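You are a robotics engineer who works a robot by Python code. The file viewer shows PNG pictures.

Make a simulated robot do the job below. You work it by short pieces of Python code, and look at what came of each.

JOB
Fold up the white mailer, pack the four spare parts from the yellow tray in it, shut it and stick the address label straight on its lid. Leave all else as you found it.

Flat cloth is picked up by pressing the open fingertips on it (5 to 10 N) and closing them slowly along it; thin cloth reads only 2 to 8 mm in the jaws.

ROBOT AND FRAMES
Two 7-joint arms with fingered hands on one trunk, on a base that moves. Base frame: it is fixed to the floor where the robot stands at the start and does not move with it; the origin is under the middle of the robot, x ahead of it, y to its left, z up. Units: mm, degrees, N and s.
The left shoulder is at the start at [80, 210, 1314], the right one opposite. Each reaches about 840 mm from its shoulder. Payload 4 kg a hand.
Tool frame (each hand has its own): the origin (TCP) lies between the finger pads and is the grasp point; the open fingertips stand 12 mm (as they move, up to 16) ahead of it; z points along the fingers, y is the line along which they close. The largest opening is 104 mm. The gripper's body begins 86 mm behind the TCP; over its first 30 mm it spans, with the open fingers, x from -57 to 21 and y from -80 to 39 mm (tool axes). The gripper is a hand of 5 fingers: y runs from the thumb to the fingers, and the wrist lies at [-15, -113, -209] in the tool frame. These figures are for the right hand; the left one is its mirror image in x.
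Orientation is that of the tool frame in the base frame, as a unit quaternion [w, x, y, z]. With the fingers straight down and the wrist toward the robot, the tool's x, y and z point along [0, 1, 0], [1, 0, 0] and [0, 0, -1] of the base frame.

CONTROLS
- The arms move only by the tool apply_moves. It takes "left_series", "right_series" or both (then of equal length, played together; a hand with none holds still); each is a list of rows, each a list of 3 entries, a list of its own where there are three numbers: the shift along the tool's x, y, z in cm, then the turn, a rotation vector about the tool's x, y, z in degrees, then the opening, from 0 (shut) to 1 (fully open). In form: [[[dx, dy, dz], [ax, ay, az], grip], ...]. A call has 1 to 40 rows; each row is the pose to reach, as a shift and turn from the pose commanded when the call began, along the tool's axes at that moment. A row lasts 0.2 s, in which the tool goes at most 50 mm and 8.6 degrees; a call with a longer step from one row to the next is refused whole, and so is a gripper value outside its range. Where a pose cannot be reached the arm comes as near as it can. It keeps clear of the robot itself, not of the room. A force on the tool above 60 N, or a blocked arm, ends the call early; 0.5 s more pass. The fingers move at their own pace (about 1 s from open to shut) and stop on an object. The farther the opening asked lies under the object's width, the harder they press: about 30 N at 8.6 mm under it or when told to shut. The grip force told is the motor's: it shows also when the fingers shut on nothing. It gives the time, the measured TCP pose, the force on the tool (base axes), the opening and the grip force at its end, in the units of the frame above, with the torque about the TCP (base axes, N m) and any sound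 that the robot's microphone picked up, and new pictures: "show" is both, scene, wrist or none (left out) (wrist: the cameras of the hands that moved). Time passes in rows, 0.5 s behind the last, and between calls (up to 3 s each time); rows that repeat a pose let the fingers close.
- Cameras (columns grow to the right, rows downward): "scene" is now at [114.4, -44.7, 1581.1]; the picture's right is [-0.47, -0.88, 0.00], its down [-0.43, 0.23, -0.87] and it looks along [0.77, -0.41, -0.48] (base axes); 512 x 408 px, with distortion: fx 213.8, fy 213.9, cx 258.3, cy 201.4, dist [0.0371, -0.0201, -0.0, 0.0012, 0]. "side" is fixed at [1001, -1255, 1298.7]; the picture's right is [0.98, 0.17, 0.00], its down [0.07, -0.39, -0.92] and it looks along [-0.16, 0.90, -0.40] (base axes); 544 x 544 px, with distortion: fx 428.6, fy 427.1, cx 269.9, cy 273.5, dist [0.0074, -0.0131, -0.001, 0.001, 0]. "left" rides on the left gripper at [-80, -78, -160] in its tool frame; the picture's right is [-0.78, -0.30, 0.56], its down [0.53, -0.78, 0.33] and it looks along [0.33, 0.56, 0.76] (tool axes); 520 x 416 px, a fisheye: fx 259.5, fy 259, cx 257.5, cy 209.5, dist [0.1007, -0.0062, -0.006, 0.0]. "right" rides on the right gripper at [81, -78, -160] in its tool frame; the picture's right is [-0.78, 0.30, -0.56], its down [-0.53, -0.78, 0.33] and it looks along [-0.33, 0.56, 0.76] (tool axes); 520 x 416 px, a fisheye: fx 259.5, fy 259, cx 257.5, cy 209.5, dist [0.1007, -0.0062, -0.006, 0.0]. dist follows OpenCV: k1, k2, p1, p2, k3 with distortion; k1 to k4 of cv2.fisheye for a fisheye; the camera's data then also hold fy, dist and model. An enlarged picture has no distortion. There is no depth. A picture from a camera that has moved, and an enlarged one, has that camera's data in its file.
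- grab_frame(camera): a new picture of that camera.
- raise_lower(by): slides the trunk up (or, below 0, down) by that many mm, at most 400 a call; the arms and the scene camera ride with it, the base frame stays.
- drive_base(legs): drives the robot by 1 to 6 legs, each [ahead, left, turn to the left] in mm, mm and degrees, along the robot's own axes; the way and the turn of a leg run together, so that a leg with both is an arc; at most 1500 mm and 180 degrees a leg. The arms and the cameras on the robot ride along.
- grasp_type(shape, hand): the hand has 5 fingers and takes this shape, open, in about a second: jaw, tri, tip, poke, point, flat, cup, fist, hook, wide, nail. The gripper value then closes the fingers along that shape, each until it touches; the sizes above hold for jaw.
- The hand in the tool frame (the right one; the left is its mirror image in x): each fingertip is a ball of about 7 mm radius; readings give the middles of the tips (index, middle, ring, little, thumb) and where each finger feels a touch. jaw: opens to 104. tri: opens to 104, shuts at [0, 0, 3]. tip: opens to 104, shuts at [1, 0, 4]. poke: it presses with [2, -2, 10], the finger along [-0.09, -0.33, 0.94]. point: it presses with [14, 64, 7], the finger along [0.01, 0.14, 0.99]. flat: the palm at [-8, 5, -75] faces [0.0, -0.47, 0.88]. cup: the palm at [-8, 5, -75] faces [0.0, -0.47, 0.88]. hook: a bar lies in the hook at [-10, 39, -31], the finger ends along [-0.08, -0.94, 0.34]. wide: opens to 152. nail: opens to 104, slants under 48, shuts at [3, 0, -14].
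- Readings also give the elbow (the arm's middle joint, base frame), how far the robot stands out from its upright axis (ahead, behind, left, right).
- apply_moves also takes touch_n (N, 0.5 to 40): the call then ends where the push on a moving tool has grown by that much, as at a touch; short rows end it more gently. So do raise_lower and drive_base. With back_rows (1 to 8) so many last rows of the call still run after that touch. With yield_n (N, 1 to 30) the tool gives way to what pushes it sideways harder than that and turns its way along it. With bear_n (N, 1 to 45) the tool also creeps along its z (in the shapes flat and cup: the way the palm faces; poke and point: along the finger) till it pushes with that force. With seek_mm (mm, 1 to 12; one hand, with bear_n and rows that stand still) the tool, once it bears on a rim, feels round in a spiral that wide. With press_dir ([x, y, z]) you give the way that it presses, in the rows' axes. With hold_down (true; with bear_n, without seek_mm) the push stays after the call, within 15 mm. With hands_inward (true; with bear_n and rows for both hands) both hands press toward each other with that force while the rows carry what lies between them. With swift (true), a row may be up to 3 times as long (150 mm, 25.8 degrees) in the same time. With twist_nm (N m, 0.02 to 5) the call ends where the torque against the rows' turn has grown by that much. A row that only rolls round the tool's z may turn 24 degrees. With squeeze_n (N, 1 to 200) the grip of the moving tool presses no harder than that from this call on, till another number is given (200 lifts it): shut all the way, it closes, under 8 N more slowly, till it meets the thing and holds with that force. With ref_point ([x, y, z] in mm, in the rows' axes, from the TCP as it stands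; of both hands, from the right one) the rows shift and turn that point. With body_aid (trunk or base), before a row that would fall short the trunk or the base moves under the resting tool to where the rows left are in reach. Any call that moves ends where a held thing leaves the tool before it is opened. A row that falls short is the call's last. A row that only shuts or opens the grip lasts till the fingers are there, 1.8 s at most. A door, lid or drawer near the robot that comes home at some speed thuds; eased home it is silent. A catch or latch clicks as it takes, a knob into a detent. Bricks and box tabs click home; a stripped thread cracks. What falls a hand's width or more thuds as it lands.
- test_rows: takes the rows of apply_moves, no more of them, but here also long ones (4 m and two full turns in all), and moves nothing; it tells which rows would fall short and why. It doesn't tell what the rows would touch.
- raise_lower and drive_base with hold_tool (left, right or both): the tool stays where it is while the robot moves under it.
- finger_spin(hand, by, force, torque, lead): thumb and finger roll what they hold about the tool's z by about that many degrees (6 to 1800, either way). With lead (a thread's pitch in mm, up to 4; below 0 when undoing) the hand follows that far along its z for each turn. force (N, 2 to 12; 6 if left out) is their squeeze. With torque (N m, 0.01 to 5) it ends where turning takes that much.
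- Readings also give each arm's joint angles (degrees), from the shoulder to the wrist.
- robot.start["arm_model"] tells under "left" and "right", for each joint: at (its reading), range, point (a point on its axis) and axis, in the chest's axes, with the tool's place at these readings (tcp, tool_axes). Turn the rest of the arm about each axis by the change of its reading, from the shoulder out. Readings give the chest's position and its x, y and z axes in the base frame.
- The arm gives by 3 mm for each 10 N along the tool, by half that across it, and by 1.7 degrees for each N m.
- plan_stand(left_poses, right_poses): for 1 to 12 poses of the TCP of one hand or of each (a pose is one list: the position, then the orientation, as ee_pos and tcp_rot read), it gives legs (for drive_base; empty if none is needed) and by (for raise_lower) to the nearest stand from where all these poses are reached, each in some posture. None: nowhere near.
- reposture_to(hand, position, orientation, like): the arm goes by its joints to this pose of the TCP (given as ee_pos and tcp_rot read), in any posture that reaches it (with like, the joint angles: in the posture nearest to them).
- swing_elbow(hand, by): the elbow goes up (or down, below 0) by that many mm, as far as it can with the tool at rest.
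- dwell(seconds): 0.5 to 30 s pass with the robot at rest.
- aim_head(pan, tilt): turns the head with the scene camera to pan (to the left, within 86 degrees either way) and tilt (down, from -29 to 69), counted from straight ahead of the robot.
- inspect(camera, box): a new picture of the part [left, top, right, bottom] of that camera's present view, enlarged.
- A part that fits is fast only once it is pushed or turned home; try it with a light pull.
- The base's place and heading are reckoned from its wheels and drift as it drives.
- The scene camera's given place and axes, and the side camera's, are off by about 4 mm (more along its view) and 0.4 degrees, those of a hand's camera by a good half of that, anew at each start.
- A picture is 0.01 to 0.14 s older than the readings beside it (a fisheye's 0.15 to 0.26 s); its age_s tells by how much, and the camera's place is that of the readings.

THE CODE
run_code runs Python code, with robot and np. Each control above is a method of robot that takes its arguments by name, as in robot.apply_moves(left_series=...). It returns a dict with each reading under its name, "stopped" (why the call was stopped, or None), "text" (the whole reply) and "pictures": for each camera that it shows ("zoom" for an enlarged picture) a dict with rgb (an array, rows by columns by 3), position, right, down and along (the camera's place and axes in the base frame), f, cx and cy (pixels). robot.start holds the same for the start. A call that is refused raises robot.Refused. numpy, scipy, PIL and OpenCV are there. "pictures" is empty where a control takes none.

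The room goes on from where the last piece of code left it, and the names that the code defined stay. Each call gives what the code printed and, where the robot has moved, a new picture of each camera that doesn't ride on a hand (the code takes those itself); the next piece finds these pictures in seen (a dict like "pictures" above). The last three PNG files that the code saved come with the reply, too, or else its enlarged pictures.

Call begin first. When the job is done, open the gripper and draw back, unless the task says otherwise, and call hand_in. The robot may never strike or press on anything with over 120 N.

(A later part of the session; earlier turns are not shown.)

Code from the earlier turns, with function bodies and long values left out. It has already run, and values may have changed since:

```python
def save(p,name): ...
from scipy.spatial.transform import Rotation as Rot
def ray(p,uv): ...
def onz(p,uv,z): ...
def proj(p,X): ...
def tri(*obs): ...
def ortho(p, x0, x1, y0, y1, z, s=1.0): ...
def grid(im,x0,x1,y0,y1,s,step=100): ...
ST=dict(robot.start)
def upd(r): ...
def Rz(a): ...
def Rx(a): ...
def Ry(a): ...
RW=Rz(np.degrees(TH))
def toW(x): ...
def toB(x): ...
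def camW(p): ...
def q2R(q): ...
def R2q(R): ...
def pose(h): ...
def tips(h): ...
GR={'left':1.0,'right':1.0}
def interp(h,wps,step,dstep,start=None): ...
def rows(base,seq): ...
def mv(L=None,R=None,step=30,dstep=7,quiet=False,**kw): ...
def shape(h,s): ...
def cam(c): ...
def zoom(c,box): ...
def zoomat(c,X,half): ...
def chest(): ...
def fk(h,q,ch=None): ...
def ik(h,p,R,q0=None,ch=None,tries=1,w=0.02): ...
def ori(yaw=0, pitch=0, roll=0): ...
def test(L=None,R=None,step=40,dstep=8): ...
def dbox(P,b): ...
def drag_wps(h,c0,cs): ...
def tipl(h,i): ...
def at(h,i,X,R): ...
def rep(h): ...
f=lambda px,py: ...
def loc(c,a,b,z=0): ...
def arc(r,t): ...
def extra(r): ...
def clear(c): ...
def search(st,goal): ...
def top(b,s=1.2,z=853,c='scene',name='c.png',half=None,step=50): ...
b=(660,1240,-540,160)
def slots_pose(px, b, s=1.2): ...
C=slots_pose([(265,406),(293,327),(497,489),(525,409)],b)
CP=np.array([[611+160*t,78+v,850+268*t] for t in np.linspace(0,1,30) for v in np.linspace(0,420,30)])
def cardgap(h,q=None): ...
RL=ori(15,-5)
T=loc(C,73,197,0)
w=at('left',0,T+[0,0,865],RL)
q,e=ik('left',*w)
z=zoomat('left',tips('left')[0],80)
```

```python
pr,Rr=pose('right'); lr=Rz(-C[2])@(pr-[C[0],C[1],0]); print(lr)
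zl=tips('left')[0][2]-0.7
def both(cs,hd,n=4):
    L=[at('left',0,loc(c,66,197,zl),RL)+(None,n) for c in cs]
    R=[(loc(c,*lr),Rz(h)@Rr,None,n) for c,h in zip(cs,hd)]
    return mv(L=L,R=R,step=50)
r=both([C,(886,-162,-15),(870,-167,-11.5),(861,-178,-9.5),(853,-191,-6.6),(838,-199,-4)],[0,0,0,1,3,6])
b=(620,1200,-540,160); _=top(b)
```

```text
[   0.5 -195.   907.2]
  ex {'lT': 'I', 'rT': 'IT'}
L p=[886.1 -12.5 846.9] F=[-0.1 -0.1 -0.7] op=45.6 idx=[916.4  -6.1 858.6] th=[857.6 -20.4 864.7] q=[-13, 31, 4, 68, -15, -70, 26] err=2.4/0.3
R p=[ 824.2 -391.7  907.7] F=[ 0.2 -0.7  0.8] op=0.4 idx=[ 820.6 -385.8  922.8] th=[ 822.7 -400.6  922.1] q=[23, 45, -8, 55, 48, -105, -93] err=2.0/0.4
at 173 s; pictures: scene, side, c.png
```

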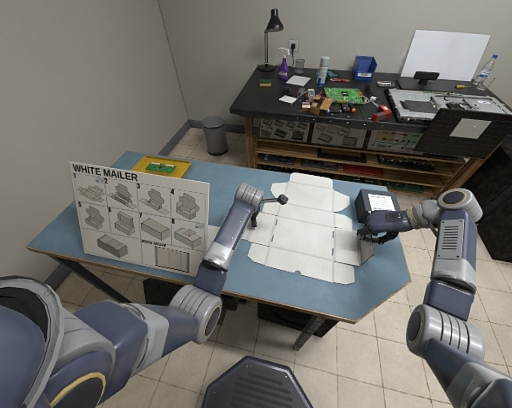

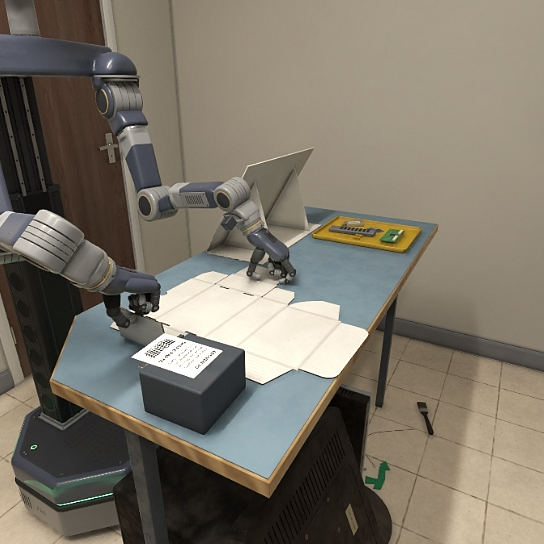

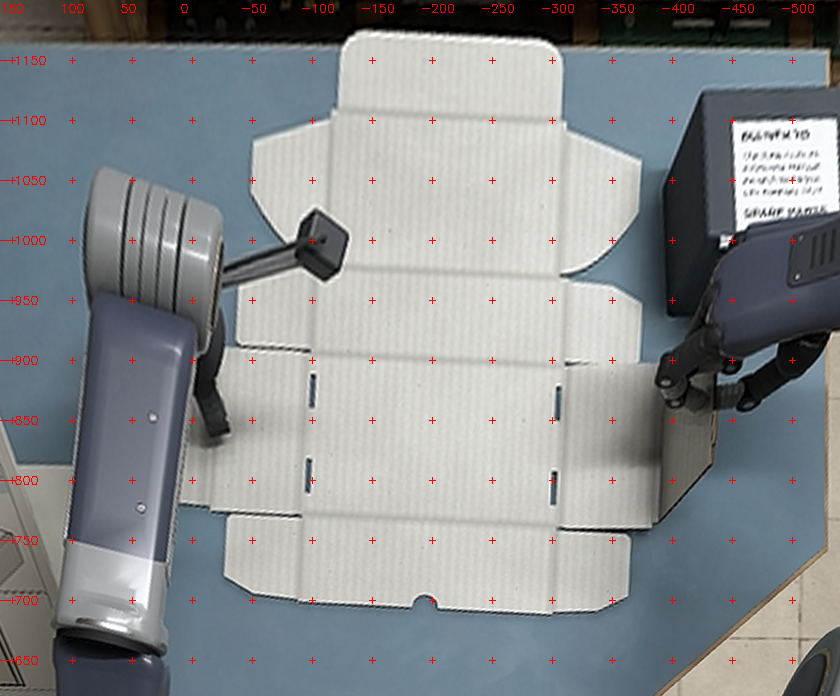

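```python
C=slots_pose([(308,475),(313,391),(554,488),(558,403)],b); print(C)
pr,Rr=pose('right'); lr=Rz(-C[2])@(pr-[C[0],C[1],0]); print(lr, Rz(-C[2])@(tips('left')[0]-[C[0],C[1],0]))
def both(cs,hd,n=4,ll=(66,197)):
    L=[at('left',0,loc(c,*ll,zl),RL)+(None,n) for c in cs]
    R=[(loc(c,*lr),Rz(h)@Rr,None,n) for c,h in zip(cs,hd)]
    return L,R
L,R=both([(812,-208,1),(785,-216,4.5),(765,-226,9),(748,-240,14),(738,-258,20)],[1,2,3,5,8],ll=(69,199))
test(R=R)
r=mv(L=L,R=R,step=50)
b=(520,1120,-560,120); _=top(b)
```

```text
(np.float64(834.0), np.float64(-201.0), np.float64(-2.9))
[  -0.2 -191.   907.7] [ 72.4 198.8 858.6]
every row is in reach
right fingertips at the last pose, as now bent (base frame): [[613.0, -671.0, 923.0], [621.0, -687.0, 966.0], [636.0, -694.0, 973.0], [647.0, -699.0, 977.0], [612.0, -686.0, 922.0]]
  ex {'lT': 'I', 'rT': 'IT'}
L p=[706.1 -52.3 845.9] F=[2.  2.  3.7] op=45.4 idx=[736.3 -45.8 857.6] th=[677.7 -60.6 863.7] q=[-24, 2, -3, 104, -22, -82, 41] err=2.4/0.5
R p=[ 804.1 -437.8  908.9] F=[0.1 0.1 0.7] op=1.5 idx=[ 799.7 -432.5  924. ] th=[ 804.  -447.9  923.6] q=[29, 49, -9, 49, 48, -112, -105] err=1.5/0.5
at 178 s; pictures: scene, side, c.png
```

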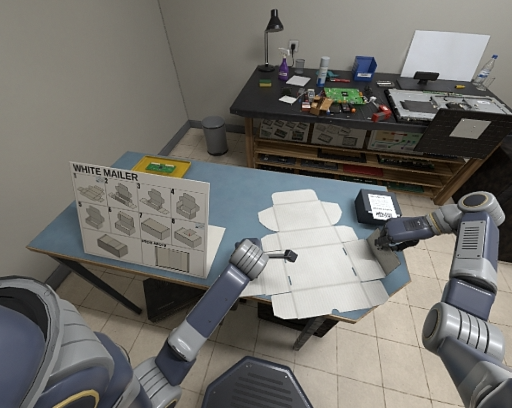

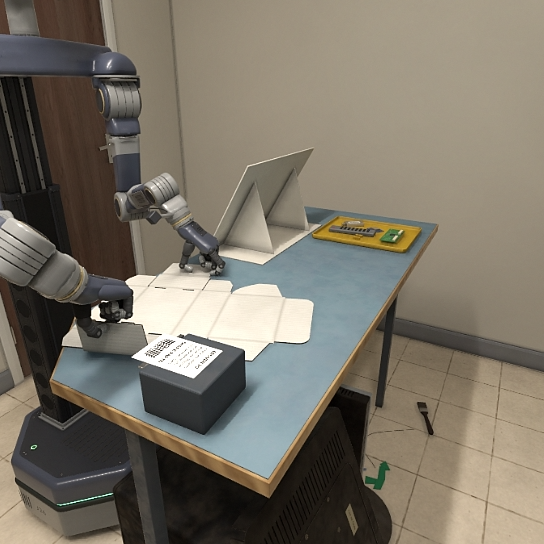

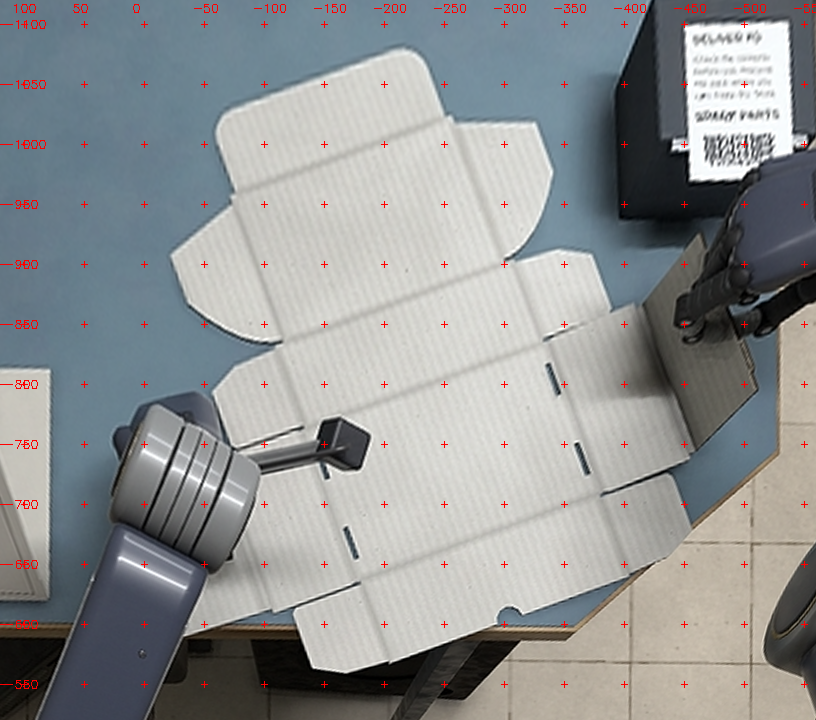

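```python
pl,Rl=pose('left');pr,Rr=pose('right')
mv(R=[(pr,Rr,0.44,5),(pr,Rr,0.44,2)],quiet=True,squeeze_n=200)
mv(L=[(pl+[6,0,3],Rl),(pl+[6,0,100],Rl),([720,-20,1000],ori(-10,0))],R=[(pr+[0,-10,40],Rr),(pr+[-20,-10,100],ori(60,0)),([700,-380,1010],ori(20,0))])
r=upd(robot.raise_lower(by=50))
r=upd(robot.drive_base(legs=[[3,-271,0],[0,0,20.2]])); print(r['stopped'],r['robot x, y, heading'],toW(r['robot x, y, heading'][:2]+[0]))
r=upd(robot.aim_head(pan=0,tilt=60))
print(rep('left'));print(rep('right'))
```

```text
L p=[718.3 -17.8 997.2] F=[0.5 0.1 0.8] op=45.0 idx=[ 747.3  -24.6 1011.7] th=[ 687.7  -12.5 1012.2] q=[-13, 16, 3, 123, 0, -101, 0] err=4.0/0.6
R p=[ 700.3 -378.  1008.8] F=[0.1 0.  0.9] op=45.8 idx=[ 728.6 -366.5 1022.9] th=[ 670.9 -387.5 1024.6] q=[41, 20, -27, 124, 29, -106, -17] err=2.3/0.3
None [133.0, -488.5, 1.0] [ 286.3 -417.6    0. ]
L p=[ 650.6 -148.1 1047.8] F=[ 0.3 -0.5  0.2] op=45.0 idx=[ 680.2 -144.4 1062.2] th=[ 620.1 -153.8 1062.9] q=[-13, 16, 3, 122, -1, -101, 0]
R p=[ 756.2 -492.4 1057. ] F=[ 0.2 -0.2 -0.9] op=45.8 idx=[ 778.7 -471.7 1071. ] th=[ 731.9 -511.4 1072.9] q=[42, 20, -28, 124, 30, -106, -16]
at 190 s; pictures: scene, side
```

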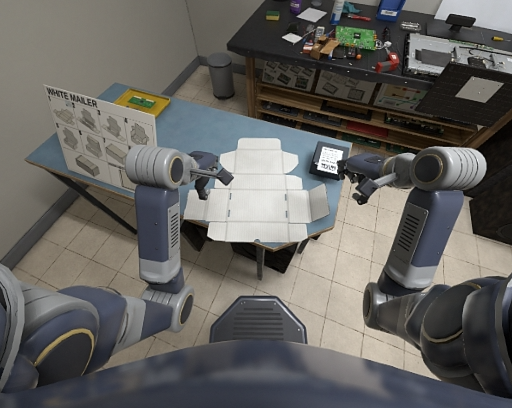

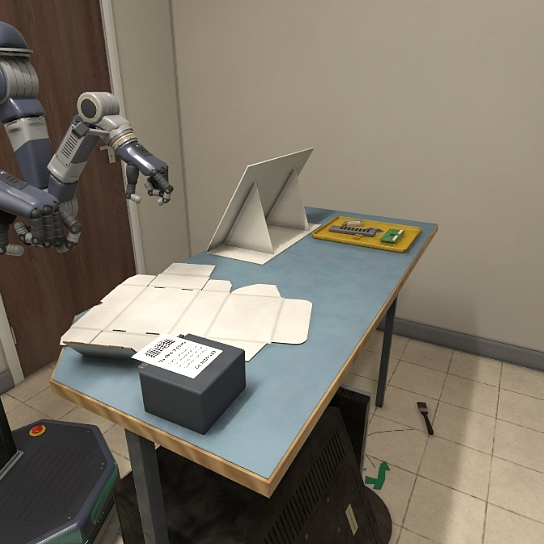

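```python
RT=Rz(-19.2); OW=np.zeros(3)
def setframe(o_base,ang):
    global RW,OW
    RW=Rz(ang); OW=np.array(o_base,float)
def toW(x): return np.array(x,float)@RW
def ptW(x): return (np.array(x,float)-OW)@RW
def ptB(x): return np.array(x,float)@RW.T+OW
def camW(p):
    q=dict(p)
    for k in('right','down','along'): q[k]=toW(p[k])
    q['position']=ptW(p['position']); return q
def pose(h): return ptW(ST[h+'_ee_pos']), RW.T@q2R(ST[h+'_tcp_rot'])
def chest(): return ptW(ST['chest position']), RW.T@np.array(ST['chest axes']).T
CPB=CP@RT.T
def cardgap(h,q=None):
    p,R,pts=fk(h,ST[h+'_joint angles'] if q is None else q)
    S=np.vstack([np.linspace(pts[1],pts[3],10),np.linspace(pts[3],pts[5],15),np.linspace(pts[5],p+R@[0,0,-40],10)])
    d=np.linalg.norm(S[:,None]-ptW(CPB)[None],axis=2).min(1); return [round(d[:10].min()),round(d[10:25].min()),round(d[25:].min())]
setframe(RT@np.array([737,-256,850.]),0.8)
mv(L=[([-90,250,160],ori(-50,0))],R=[([-70,-290,170],ori(50,0))]); print(cardgap('left'))
r=upd(robot.aim_head(pan=0,tilt=55))
b=(-170,350,-290,290); _=top(b,s=2,z=3,name='a.png')
b2=(-170,170,-290,290)
i1=top(b2,s=1.5,z=3,c='left',name=None)[1]; i2=top(b2,s=1.5,z=3,c='right',name=None)[1]; save(np.vstack([i1,i2]),'b.png')
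```

```text
L p=[-90.7 249.  158.4] F=[0.6 0.3 0.1] op=45.0 idx=[-72.7 225.3 172.9] th=[-111.1  272.5  173.4] q=[18, 15, 13, 113, 38, -115, -60] err=2.0/0.5
R p=[ -69.5 -291.4  170.5] F=[-0.9  0.2  0.4] op=45.8 idx=[ -50.8 -267.4  184.8] th=[ -90.4 -314.3  186.1] q=[53, 24, -23, 106, 50, -111, -55] err=1.6/0.3
[402, 315, 193]
at 193 s; pictures: scene, side, a.png, b.png
```

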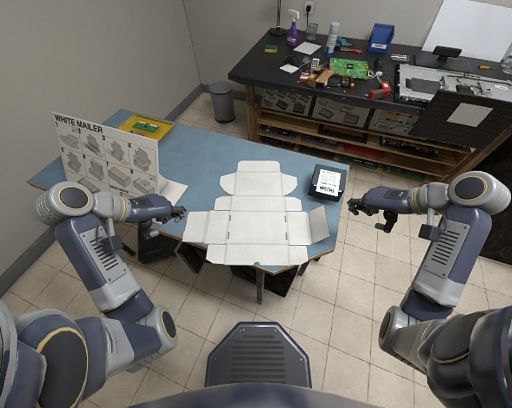

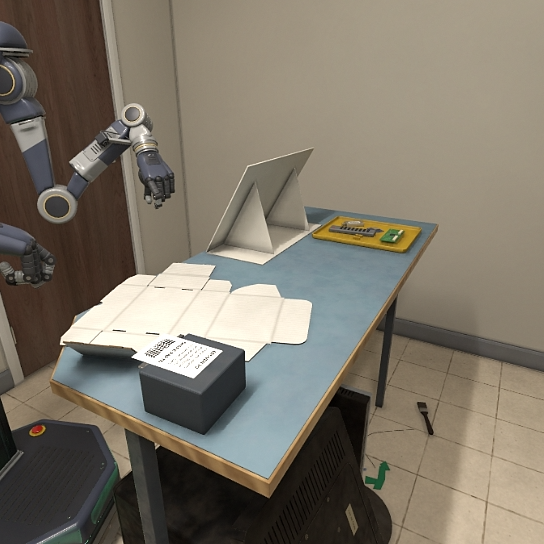

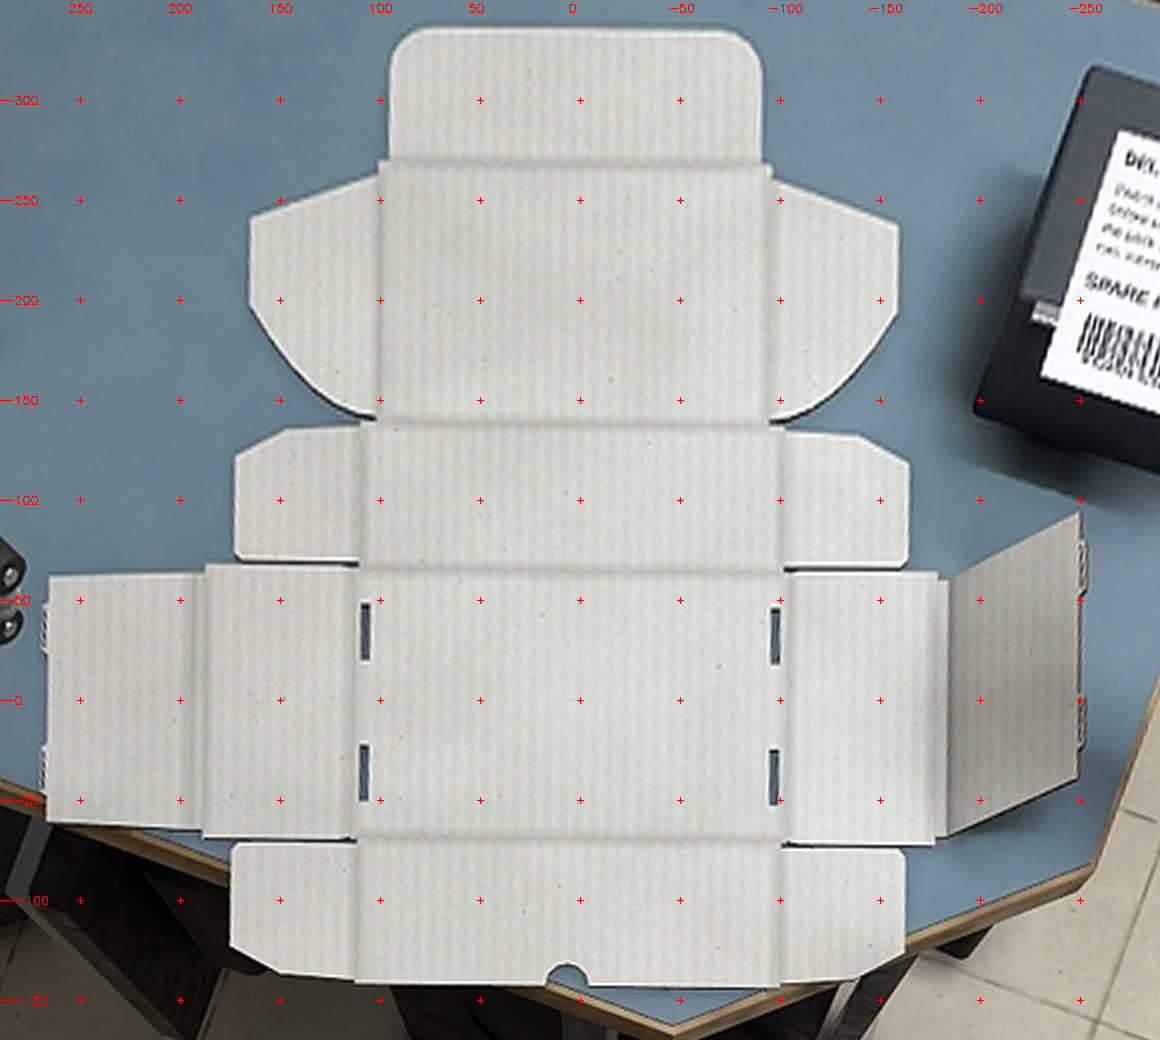

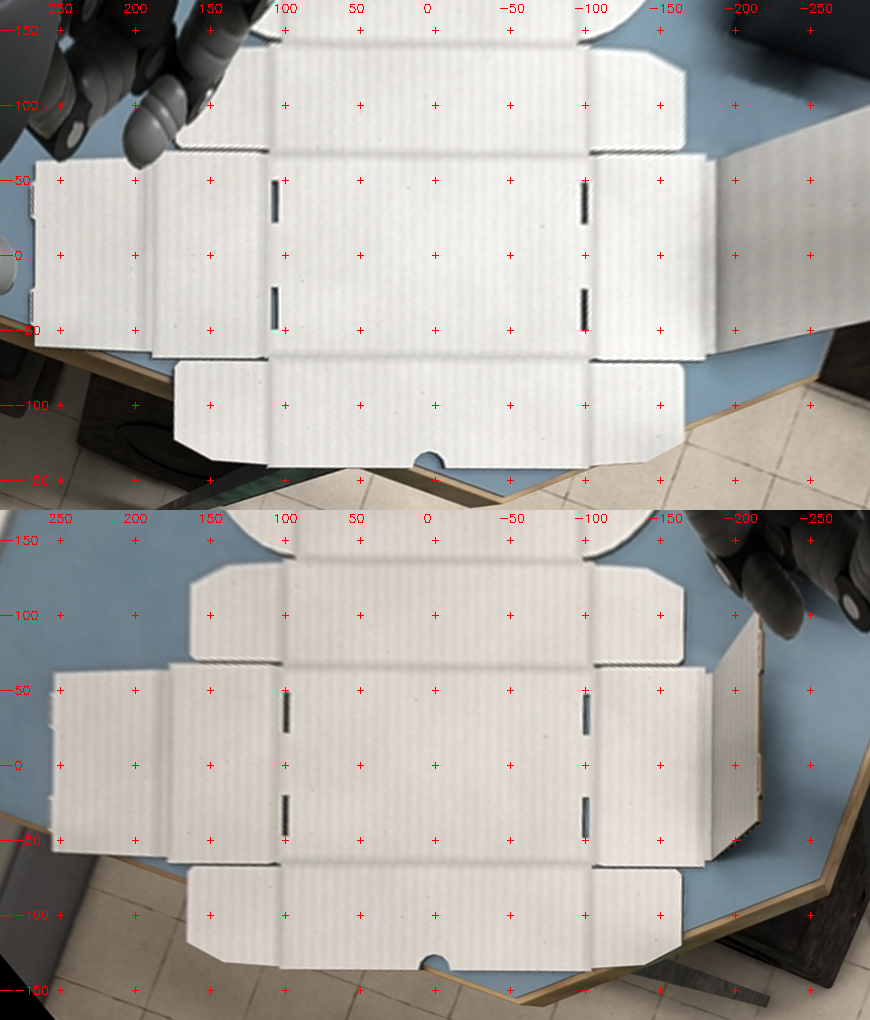

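```python
setframe(ptB([-1,3,0]),0.4)
A_=np.array([1.,0,0]);B_=np.array([0,1.,0]);Z_=np.array([0,0,1.])
def hold(h,X,R,n=14,g=None,zt=None):
    X=np.array(X,float); k='L' if h=='left' else 'R'
    mv(**{k:[(X+[0,0,22],R,g)]},quiet=True)
    r=mv(**{k:[(X-[0,0,15],R)]},step=3,touch_n=3,quiet=True)
    r=mv(**{k:[(None,None,None,8)]},bear_n=n,hold_down=True); return r
def stopmsg(s): return s.split(';')[0][:110]
def mv(L=None,R=None,step=30,dstep=7,quiet=False,**kw):
    seqs={}
    if L is not None: seqs['left']=interp('left',L,step,dstep)
    if R is not None: seqs['right']=interp('right',R,step,dstep)
    n=max(len(s) for s in seqs.values())
    for h in seqs: seqs[h]=seqs[h]+[seqs[h][-1]]*(n-len(seqs[h]))
    base={h:pose(h) for h in seqs}; i=0
    while i<n:
        a={h+'_series':rows(base[h],seqs[h][i:i+40]) for h in seqs}
        r=upd(robot.apply_moves(**a,**kw))
        for h in seqs:
            e=seqs[h][min(i+40,n)-1]; base[h]=(e[0],e[1]); GR[h]=e[2]
        i+=40; ex=extra(r)
        if quiet: ex={k:v for k,v in ex.items() if k not in('lT','rT')}
        if ex: print('  ex',ex)
        if r['stopped']:
            if not(quiet and 'as much as was asked' in r['stopped']): print('  STOP',stopmsg(r['stopped']),f'of {n}')
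            break
    for h in seqs:
        p,Rm=pose(h); e=seqs[h][-1]
        err=np.linalg.norm(p-e[0]); ea=np.degrees(np.linalg.norm(Rot.from_matrix(Rm.T@e[1]).as_rotvec()))
        if not quiet or (err>6 and not r['stopped']): print(rep(h),f'err={err:.1f}/{ea:.1f}')
    return r
shape('right','jaw')
mv(R=[([-20,-100,130],ori(55,0),0.6),([10,15,70],ori(55,0),0.6)],quiet=True)
hold('right',[10,15,15],ori(55,0),n=15)
RL=ori(-62,5)
w=at('left',4,[5,274,20],RL); q,e=ik('left',*w); print(q,e,cardgap('left',q))
mv(L=[at('left',4,[-20,274,80],RL),w]); print(cardgap('left'))
r=mv(L=[at('left',4,[5,274,-3],RL)],step=2,touch_n=1.5)
z=zoomat('left',tips('left')[4],70); save(z,'a.png')
```

```text
ex {'rT': 'MT'}
R p=[ 8.8 17.  14.7] F=[-3.7 -1.4 16.4] op=64.2 idx=[25.6 51.5 11.1] th=[-14.4 -15.4  12.2] q=[10, 23, -42, 77, 31, -60, -27] err=1.2/0.2
[ 16.6  25.1   9.7  66.   37.8 -89.3 -88.1] 0.01137281233560519 [361, 128, 64]
  ex {'rT': 'MT'}
L p=[ 22.4 246.    8.1] F=[ 0.8 -0.3 -0.2] op=45.0 idx=[ 34.5 220.2  24.9] th=[  7.  274.2  20.6] q=[17, 25, 9, 66, 38, -89, -88] err=2.1/0.2
[361, 128, 63]
  ex {'lT': 'T', 'rT': 'MT'}
  STOP stopped in row 8 (left hand): the force on the tool changed by as much as was asked of 12
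L p=[ 21.7 243.6  -2.8] F=[-0.6  0.6  1.3] op=45.2 idx=[ 33.8 217.8  14. ] th=[  6.2 271.8   9.7] q=[17, 24, 9, 64, 38, -88, -89] err=12.9/0.2
at 207 s; pictures: scene, side, a.png
```

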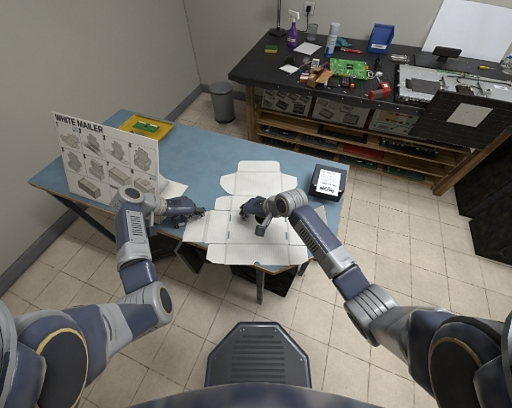

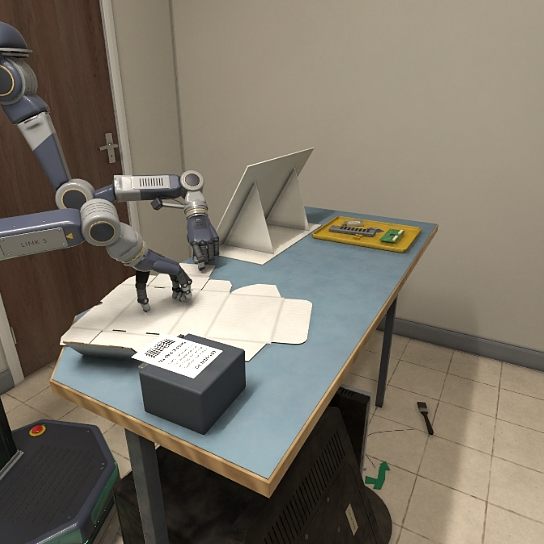

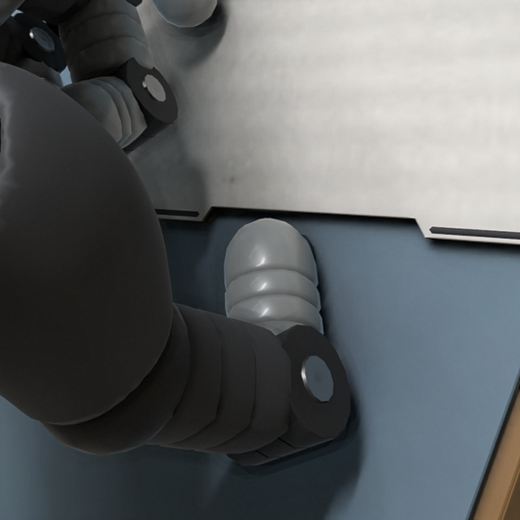

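```python
p,R=pose('left')
r=mv(L=[(p-12*B_,R)],step=2,bear_n=2)
p,R=pose('left')
def arc(r,t,d): t=np.radians(t); return r*(1-np.cos(t))*d+r*np.sin(t)*Z_
F=toW(ST['left_contact_force'])
if F[1]>4:
    r=mv(L=[(p+arc(72,t,-B_),R) for t in range(3,31,3)])
z=zoomat('left',tips('left')[4],70); save(z,'a.png')
```

```text
ex {'lT': 'T', 'rT': 'MT'}
L p=[ 22.  238.6  -2.4] F=[-1.1 11.1  2.9] op=46.9 idx=[ 33.9 212.7  14.3] th=[  5.4 269.3   8.5] q=[16, 24, 9, 66, 38, -87, -88] err=7.0/0.4
  ex {'rT': 'IMT'}
L p=[ 21.4 222.7  32.6] F=[-0.3 -0.2  0.3] op=44.7 idx=[ 33.3 196.8  49.3] th=[  5.7 249.2  44.6] q=[14, 24, 8, 73, 38, -91, -82] err=6.4/0.0
at 211 s; pictures: scene, side, a.png
```

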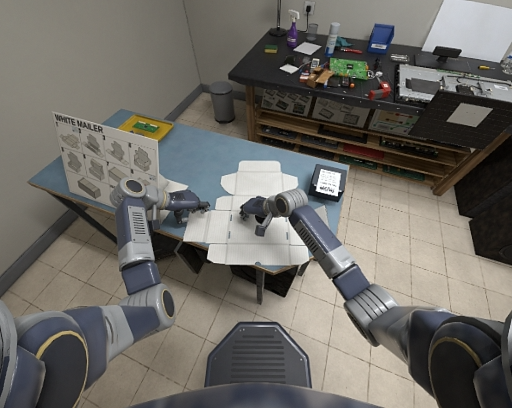

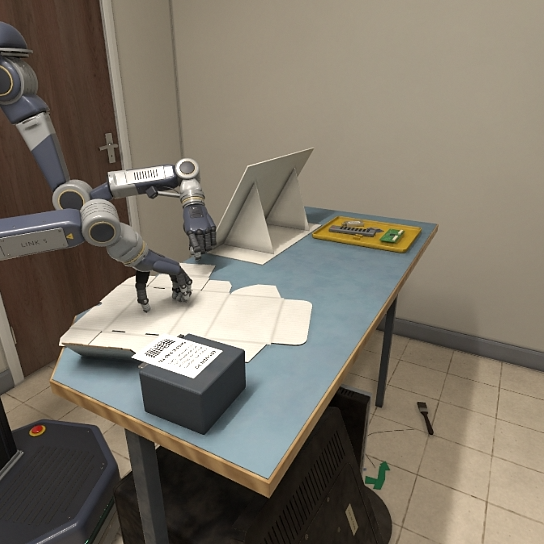

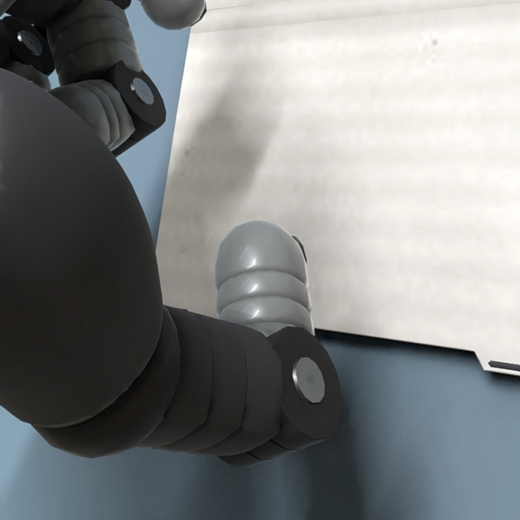

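```python
p,R=pose('left')
mv(L=[([-80,250,130],ori(-50,0))],quiet=True)
b=(-170,350,-290,290); _=top(b,s=1.5,z=3,name='a.png')
print(rep('right'))
```

```text
R p=[11.2 17.4 13.7] F=[-0.2  0.  14. ] op=59.4 idx=[27.9 51.1  9.3] th=[-10.1 -15.1  12. ] q=[10, 23, -42, 77, 32, -60, -27]
at 213 s; pictures: scene, side, a.png
```

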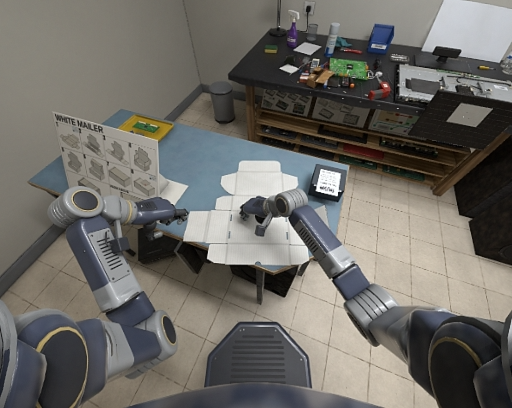

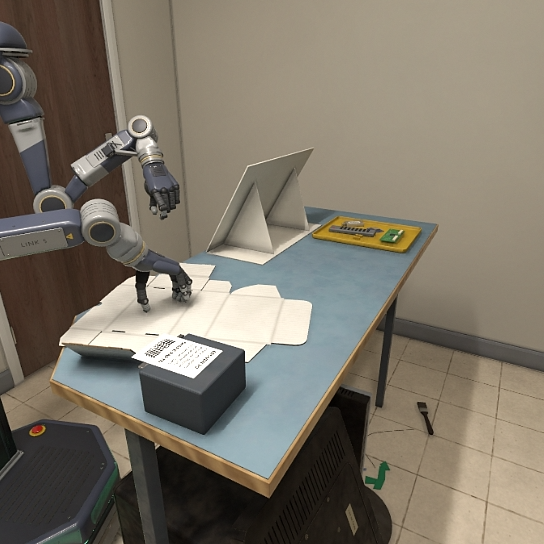

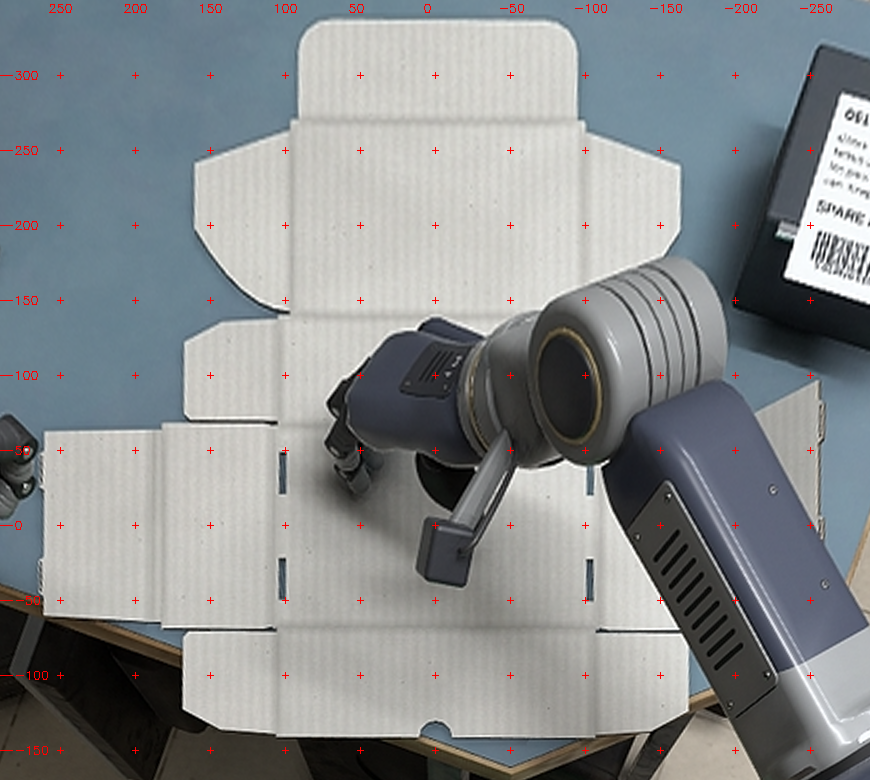

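```python
def handpts(h,p,R):
    s=1 if h=='right' else -1
    P=[[s*x,y,z] for x,y,z in[(-58,30,-60),(-58,0,-60),(-55,30,-30),(-57,0,-100),(-57,-40,-110),(-52,-70,-140),(-65,-85,-170),(-70,-113,-209),(-15,-70,-240),(24,40,-60),(24,-60,-100),(100,-78,-160),(0,40,-90)]]
    return p+np.array(P)@R.T
def cardgap2(h,p,R): return np.round(np.linalg.norm(handpts(h,p,R)[:,None]-ptW(CPB)[None],axis=2).min())
for hd in(-80,-88,-95):
  for a0 in(-12,0):
    RL=ori(hd,4); w=at('left',4,[a0,272,10],RL); q,e=ik('left',*w); print(hd,a0,q,round(e,1),cardgap('left',q),cardgap2('left',*w))
print(ST['left_fingertips'])
z=zoomat('left',tips('left')[4],40); save(z,'a.png')
```

```text
-80 -12 [  18.9   27.8    5.6   60.4   37.2  -98.  -102.3] 0.0 [352, 112, 67] 32.0
-80 0 [  18.6   30.1    5.4   57.1   37.1  -96.8 -102.4] 0.0 [344, 103, 58] 22.0
-88 -12 [  19.5   30.3    3.6   56.7   36.7 -101.4 -108.2] 0.0 [344, 101, 64] 26.0
-88 0 [  19.1   32.7    3.4   53.2   36.7 -100.1 -108.4] 0.0 [336, 92, 54] 17.0
-95 -12 [  19.7   32.4    1.6   53.6   36.2 -104.  -113.3] 0.0 [337, 91, 60] 23.0
-95 0 [  19.3   34.9    1.6   49.8   36.1 -102.7 -113.6] 0.0 [330, 81, 50] 15.0
[[-1.6, 29.8, -14.3], [8.6, -3.9, -46.8], [24.7, -7.1, -56.2], [36.2, -8.1, -61.4], [-1.4, -29.7, -14.5]]
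at 213 s; pictures: a.png
```

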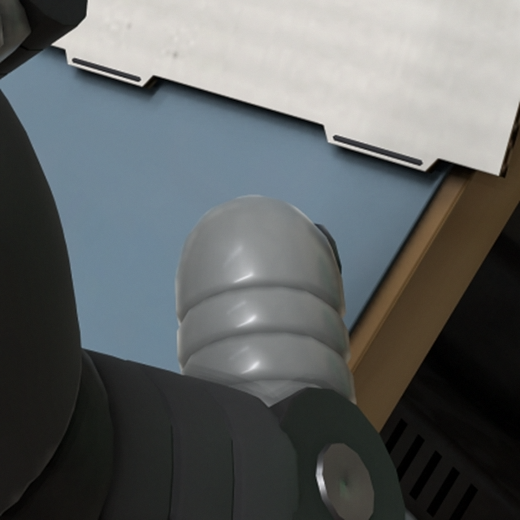

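```python
RL=ori(-88,4)
mv(L=[at('left',4,[-40,272,80],RL),at('left',4,[-10,272,20],RL)],quiet=True); print(cardgap('left'),cardgap2('left',*pose('left')))
r=mv(L=[at('left',4,[-10,272,-3],RL)],step=2,touch_n=1.5,quiet=True); print(rep('left'))
p,R=pose('left')
r=mv(L=[(p-11*B_,R)],step=2,bear_n=2)
p,R=pose('left')
F=toW(ST['left_contact_force'])
if F[1]>4:
    r=mv(L=[(p+arc(72,t,-B_),R) for t in range(3,25,3)])
z=zoomat('left',tips('left')[4],70); save(z,'a.png')
```

```text
[342, 103, 67] 26.0
L p=[ -7.  241.2  -4.2] F=[-0.4 -0.3  1. ] op=45.0 idx=[ -7.5 212.4  12.1] th=[ -9.1 272.8   8. ] q=[20, 30, 3, 56, 37, -101, -108]
  ex {'lT': 'T', 'rT': 'IMT'}
L p=[ -7.3 232.1  -3.6] F=[-0.2  4.9  4.7] op=46.2 idx=[ -7.8 203.3  12.6] th=[-10.4 264.2   8.4] q=[19, 30, 3, 57, 37, -100, -107] err=2.0/0.1
  ex {'lT': 'T', 'rT': 'IMT'}
L p=[ -6.3 227.6  24.8] F=[-1.   8.2  0.9] op=45.2 idx=[ -6.8 198.8  41. ] th=[ -8.6 258.4  38.4] q=[18, 30, 3, 63, 38, -104, -103] err=2.2/0.1
at 221 s; pictures: scene, side, a.png
```

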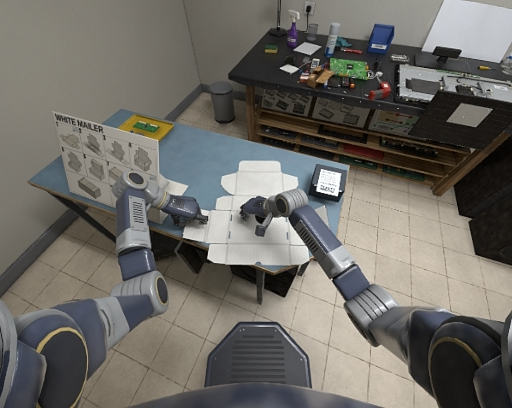

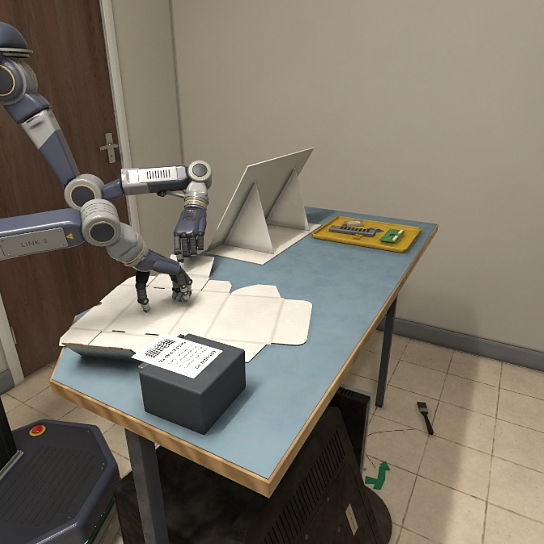

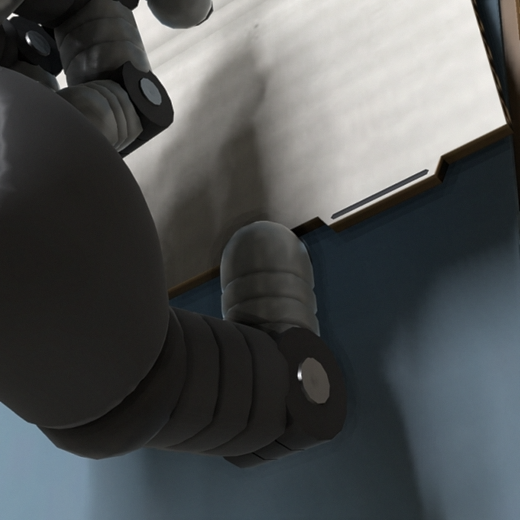

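```python
p,R=pose('left')
r=mv(L=[(p+arc(73,t,-B_)-arc(73,24,-B_),R) for t in range(28,61,4)])
p,R=pose('left')
r=mv(L=[(p+arc(73,t,-B_)-arc(73,60,-B_),R) for t in range(64,89,4)])
za=zoomat('side',[0,200,40],45)
z=zoomat('scene',[0,200,40],45); save(z,'b.png'); save(za,'a.png')
```

```text
ex {'lT': 'T', 'rT': 'IMT'}
L p=[ -7.5 196.8  61. ] F=[-1.9  6.2  8.1] op=44.8 idx=[ -8.  168.   77.2] th=[-10.  227.6  74.6] q=[14, 29, 3, 71, 40, -107, -95] err=3.0/0.5
  ex {'lT': 'T', 'rT': 'IMT'}
L p=[ -7.  161.1  69.8] F=[-0.9  1.6  4.1] op=45.9 idx=[ -7.5 132.3  86.1] th=[ -9.3 193.3  83.3] q=[10, 28, 2, 75, 41, -106, -90] err=2.0/0.2
at 224 s; pictures: scene, side, b.png, a.png
```

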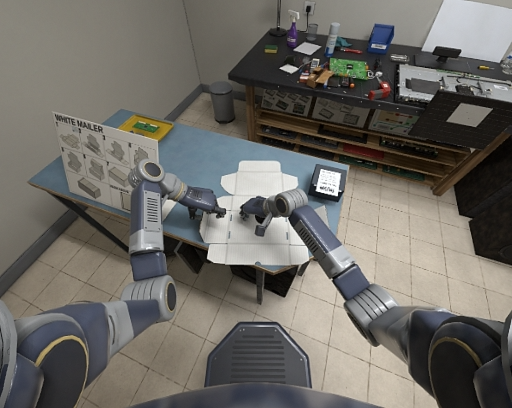

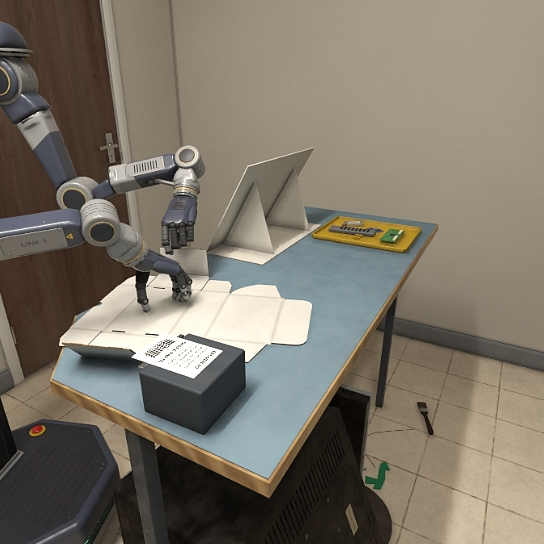

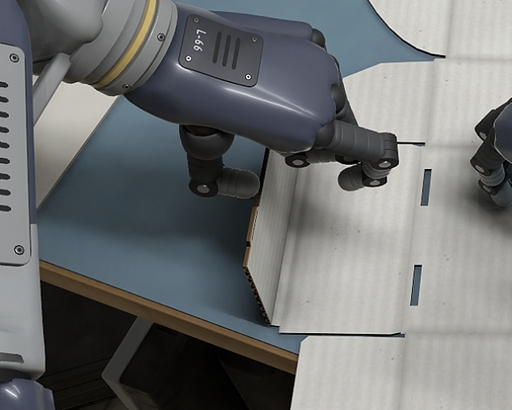

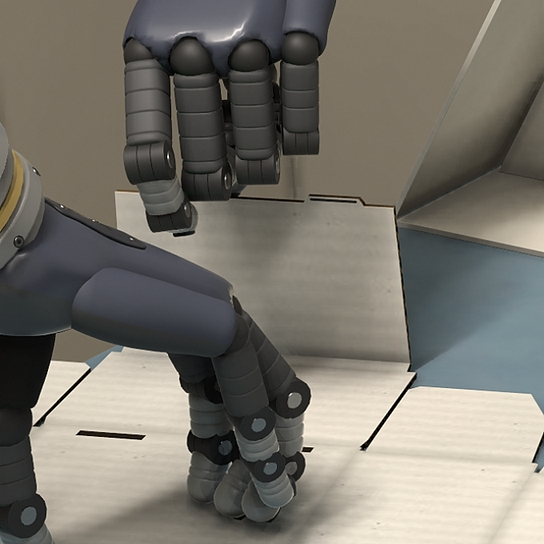

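```python
p,R=pose('left')
r=mv(L=[(p+[0,25,0],R),(p+[0,35,25],R),([-10,190,150],ori(-40,0))],step=12,quiet=True)
z=zoomat('scene',[0,200,40],45); save(z,'b.png')
def lidpt(r,phi,b,off=0):
    f=np.radians(phi); return np.array([66.5+r*np.cos(f)+off*np.sin(f),b,3+r*np.sin(f)-off*np.cos(f)])
q=None
for phi,pit,hd in[(0,-4,-18),(20,-4,-18),(45,0,-18),(70,10,-20),(90,20,-25),(110,30,-30),(128,35,-30)]:
    RL=ori(hd,pit); w=at('left',0,lidpt(187,phi,135)+[0,0,5],RL); q,e=ik('left',*w,q0=q); print(phi,w[0],q,round(e,1),cardgap('left',q),cardgap2('left',*w))
```

```text
0 [224.8 146.   -4.2] [ -2.2  58.9  -0.4  11.9  14.2 -39.8 -24.6] 0.1 [298, 117, 119] 73.0
20 [213.5 146.   59.8] [ -1.8  52.3  -1.4  36.2  11.4 -56.9 -19.2] 0.0 [305, 112, 112] 58.0
45 [170.9 145.7 125.9] [ -1.3  42.4  -1.3  64.5  11.1 -71.3 -16.4] 0.0 [321, 147, 130] 80.0
70 [105.8 145.7 164.5] [  0.2  27.3  -0.2  91.7  15.6 -74.5 -18.7] 0.0 [360, 212, 155] 102.0
90 [ 46.2 146.2 171.4] [  3.2  11.6   2.1 107.4  27.3 -68.8 -29.1] 0.0 [418, 263, 178] 122.0
110 [-12.8 145.7 156.4] [  6.7  -6.2   6.1 114.5  47.9 -59.1 -49.3] 0.0 [502, 298, 204] 149.0
128 [-61.9 144.5 126.6] [  9.  -21.1   7.2 115.2  65.  -50.7 -68.5] 0.0 [577, 326, 229] 173.0
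at 227 s; pictures: scene, side, b.png
```

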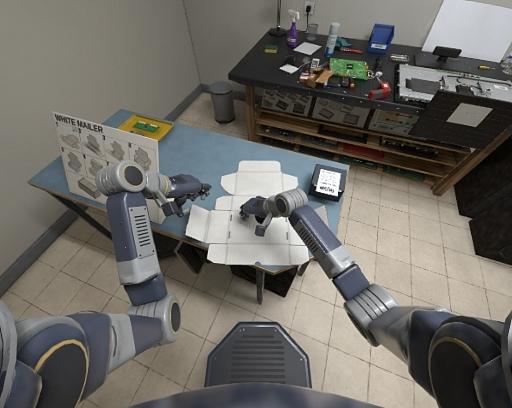

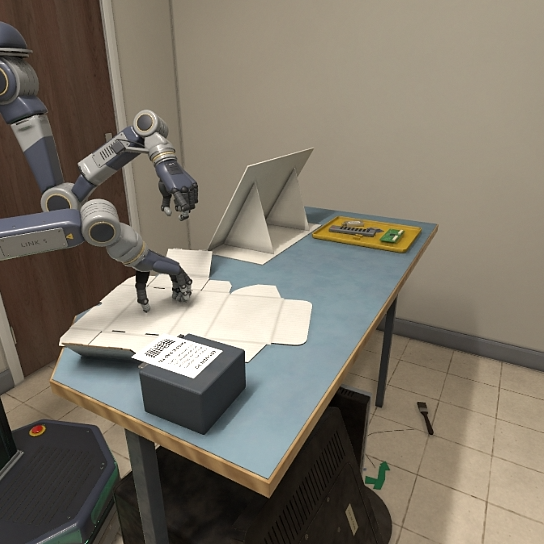

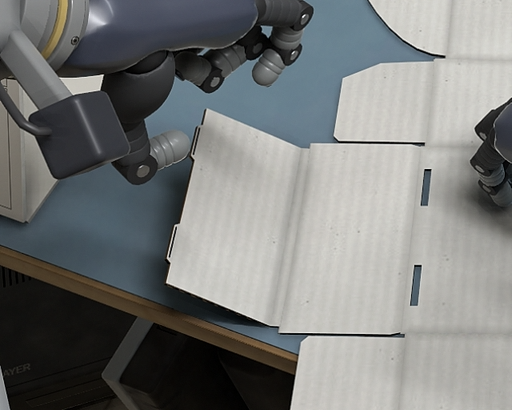

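```python
RL=ori(18,-4)
T=np.array([255,117,0.])+12*np.array([0.947,0.32,0])
w=at('left',0,T+[0,0,8],RL); print(ik('left',*w))
test(L=[w])
mv(L=[at('left',0,T+[-100,0,110],RL),at('left',0,T+[0,0,60],RL),at('left',0,T+[0,0,20],RL)]); print(cardgap('left'))
r=mv(L=[at('left',0,T+[0,0,-3],RL)],step=2,touch_n=1.5,quiet=True); print(rep('left'))
z=zoomat('left',tips('left')[0],70); save(z,'a.png')
```

```text
(array([-11.1,  62.7, -19. ,   5. ,  -6.8, -40. ,  45.5]), np.float64(5.5608367614116485))
left hand would fall short: row 1 (row 1: joint 4 at its end (1 is at the shoulder); short by 4.0 mm and 1.0 degrees; the last pose is in reach with the trunk moved by -50.0 mm; with body_aid the robot looks for a place from which the rows are in reach)
left fingertips at the last pose, as now bent (base frame): [[875.0, -360.0, 857.0], [842.0, -360.0, 892.0], [835.0, -346.0, 902.0], [831.0, -335.0, 908.0], [817.0, -379.0, 862.0]]
  ex {'rT': 'IMT'}
L p=[237.3 110.7   6.5] F=[-0.4 -0.4  0. ] op=45.8 idx=[267.1 118.7  18.6] th=[209.  100.7  24.4] q=[-12, 64, -1, 4, -22, -41, 43] err=2.6/0.4
[318, 203, 208]
  ex {'left hand out of reach, approached as far as the arm can': 'row 5 (row 5: joint 4 at its end (1 is at the shoulder); short by 3.0 mm and 0.0 degrees)'}
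L p=[235.  111.6  -1.3] F=[-0.3 -0.1 -0.4] op=45.8 idx=[264.8 119.6  10.8] th=[206.7 101.7  16.6] q=[-12, 64, -1, 4, -23, -40, 44] err=14.0/0.4
L p=[235.  111.6  -1.3] F=[-0.3 -0.1 -0.4] op=45.8 idx=[264.8 119.6  10.8] th=[206.7 101.7  16.6] q=[-12, 64, -1, 4, -23, -40, 44]
at 233 s; pictures: scene, side, a.png
```

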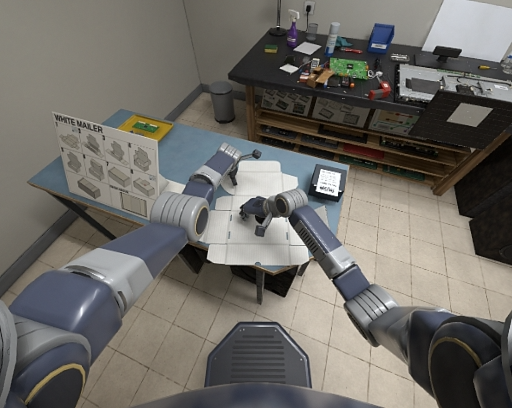

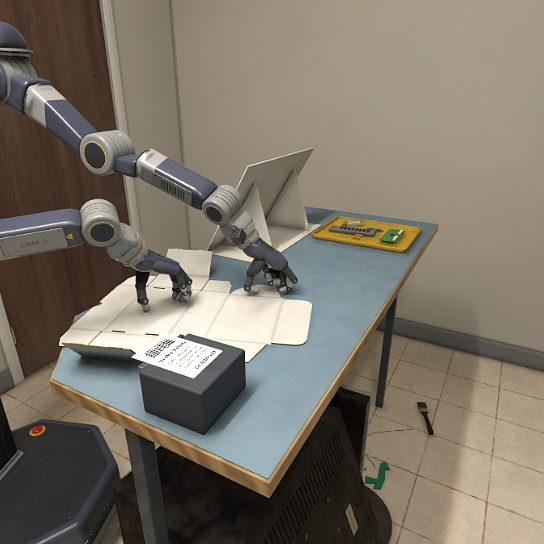

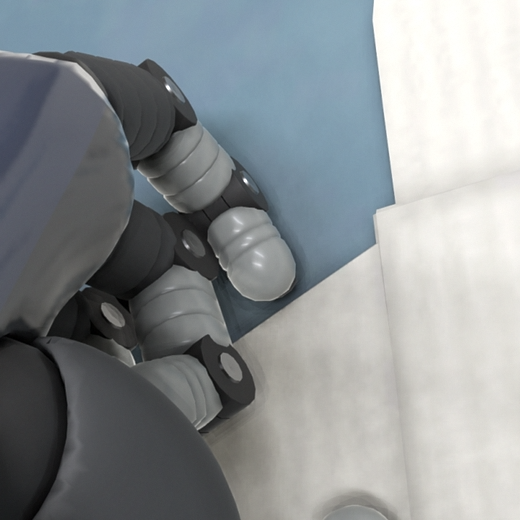

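```python
pl,Rl=pose('left');pr,Rr=pose('right')
mv(L=[(pl+[-15,0,90],Rl)],R=[(pr+[-30,5,90],Rr)],quiet=True)
r=upd(robot.raise_lower(by=-60))
hold('right',[-18,22,15],ori(50,0),n=15)
mv(L=[at('left',0,T+[0,0,20],RL)],quiet=True)
r=mv(L=[at('left',0,T+[0,0,-3],RL)],step=2,touch_n=1.5,quiet=True); print(rep('left'))
p,R=pose('left'); dn=np.array([0.947,0.32,0])
r=mv(L=[(p-9.5*dn,R)],step=2,bear_n=2)
z=zoomat('left',tips('left')[0],70); save(z,'a.png')
```

```text
R p=[-21.4  20.8  95.6] F=[ 0.3 -0.1 -0.8] op=60.5 idx=[-4.  55.3 91.4] th=[-43.6 -11.4  92.1] q=[10, 23, -42, 94, 28, -75, -19] err=8.7/0.4
  ex {'rT': 'MT'}
R p=[-18.1  22.9  14.7] F=[ 0.1  0.4 15.4] op=62.4 idx=[ 2.2 55.7 10.2] th=[-43.   -7.3  11.5] q=[9, 20, -42, 92, 23, -71, -14] err=0.7/0.3
L p=[235.6 112.1  -3.7] F=[-0.4 -0.1  1.1] op=45.5 idx=[265.4 119.9   8.5] th=[208.1 101.2  13.6] q=[-13, 59, 2, 24, -21, -54, 36]
  ex {'lT': 'I', 'rT': 'MT'}
L p=[229.4 108.6  -1.9] F=[5.5 2.1 1.5] op=47.3 idx=[261.6 118.    9.9] th=[201.8  97.7  15.3] q=[-13, 56, 2, 28, -21, -56, 36] err=3.3/0.2
at 246 s; pictures: scene, side, a.png
```

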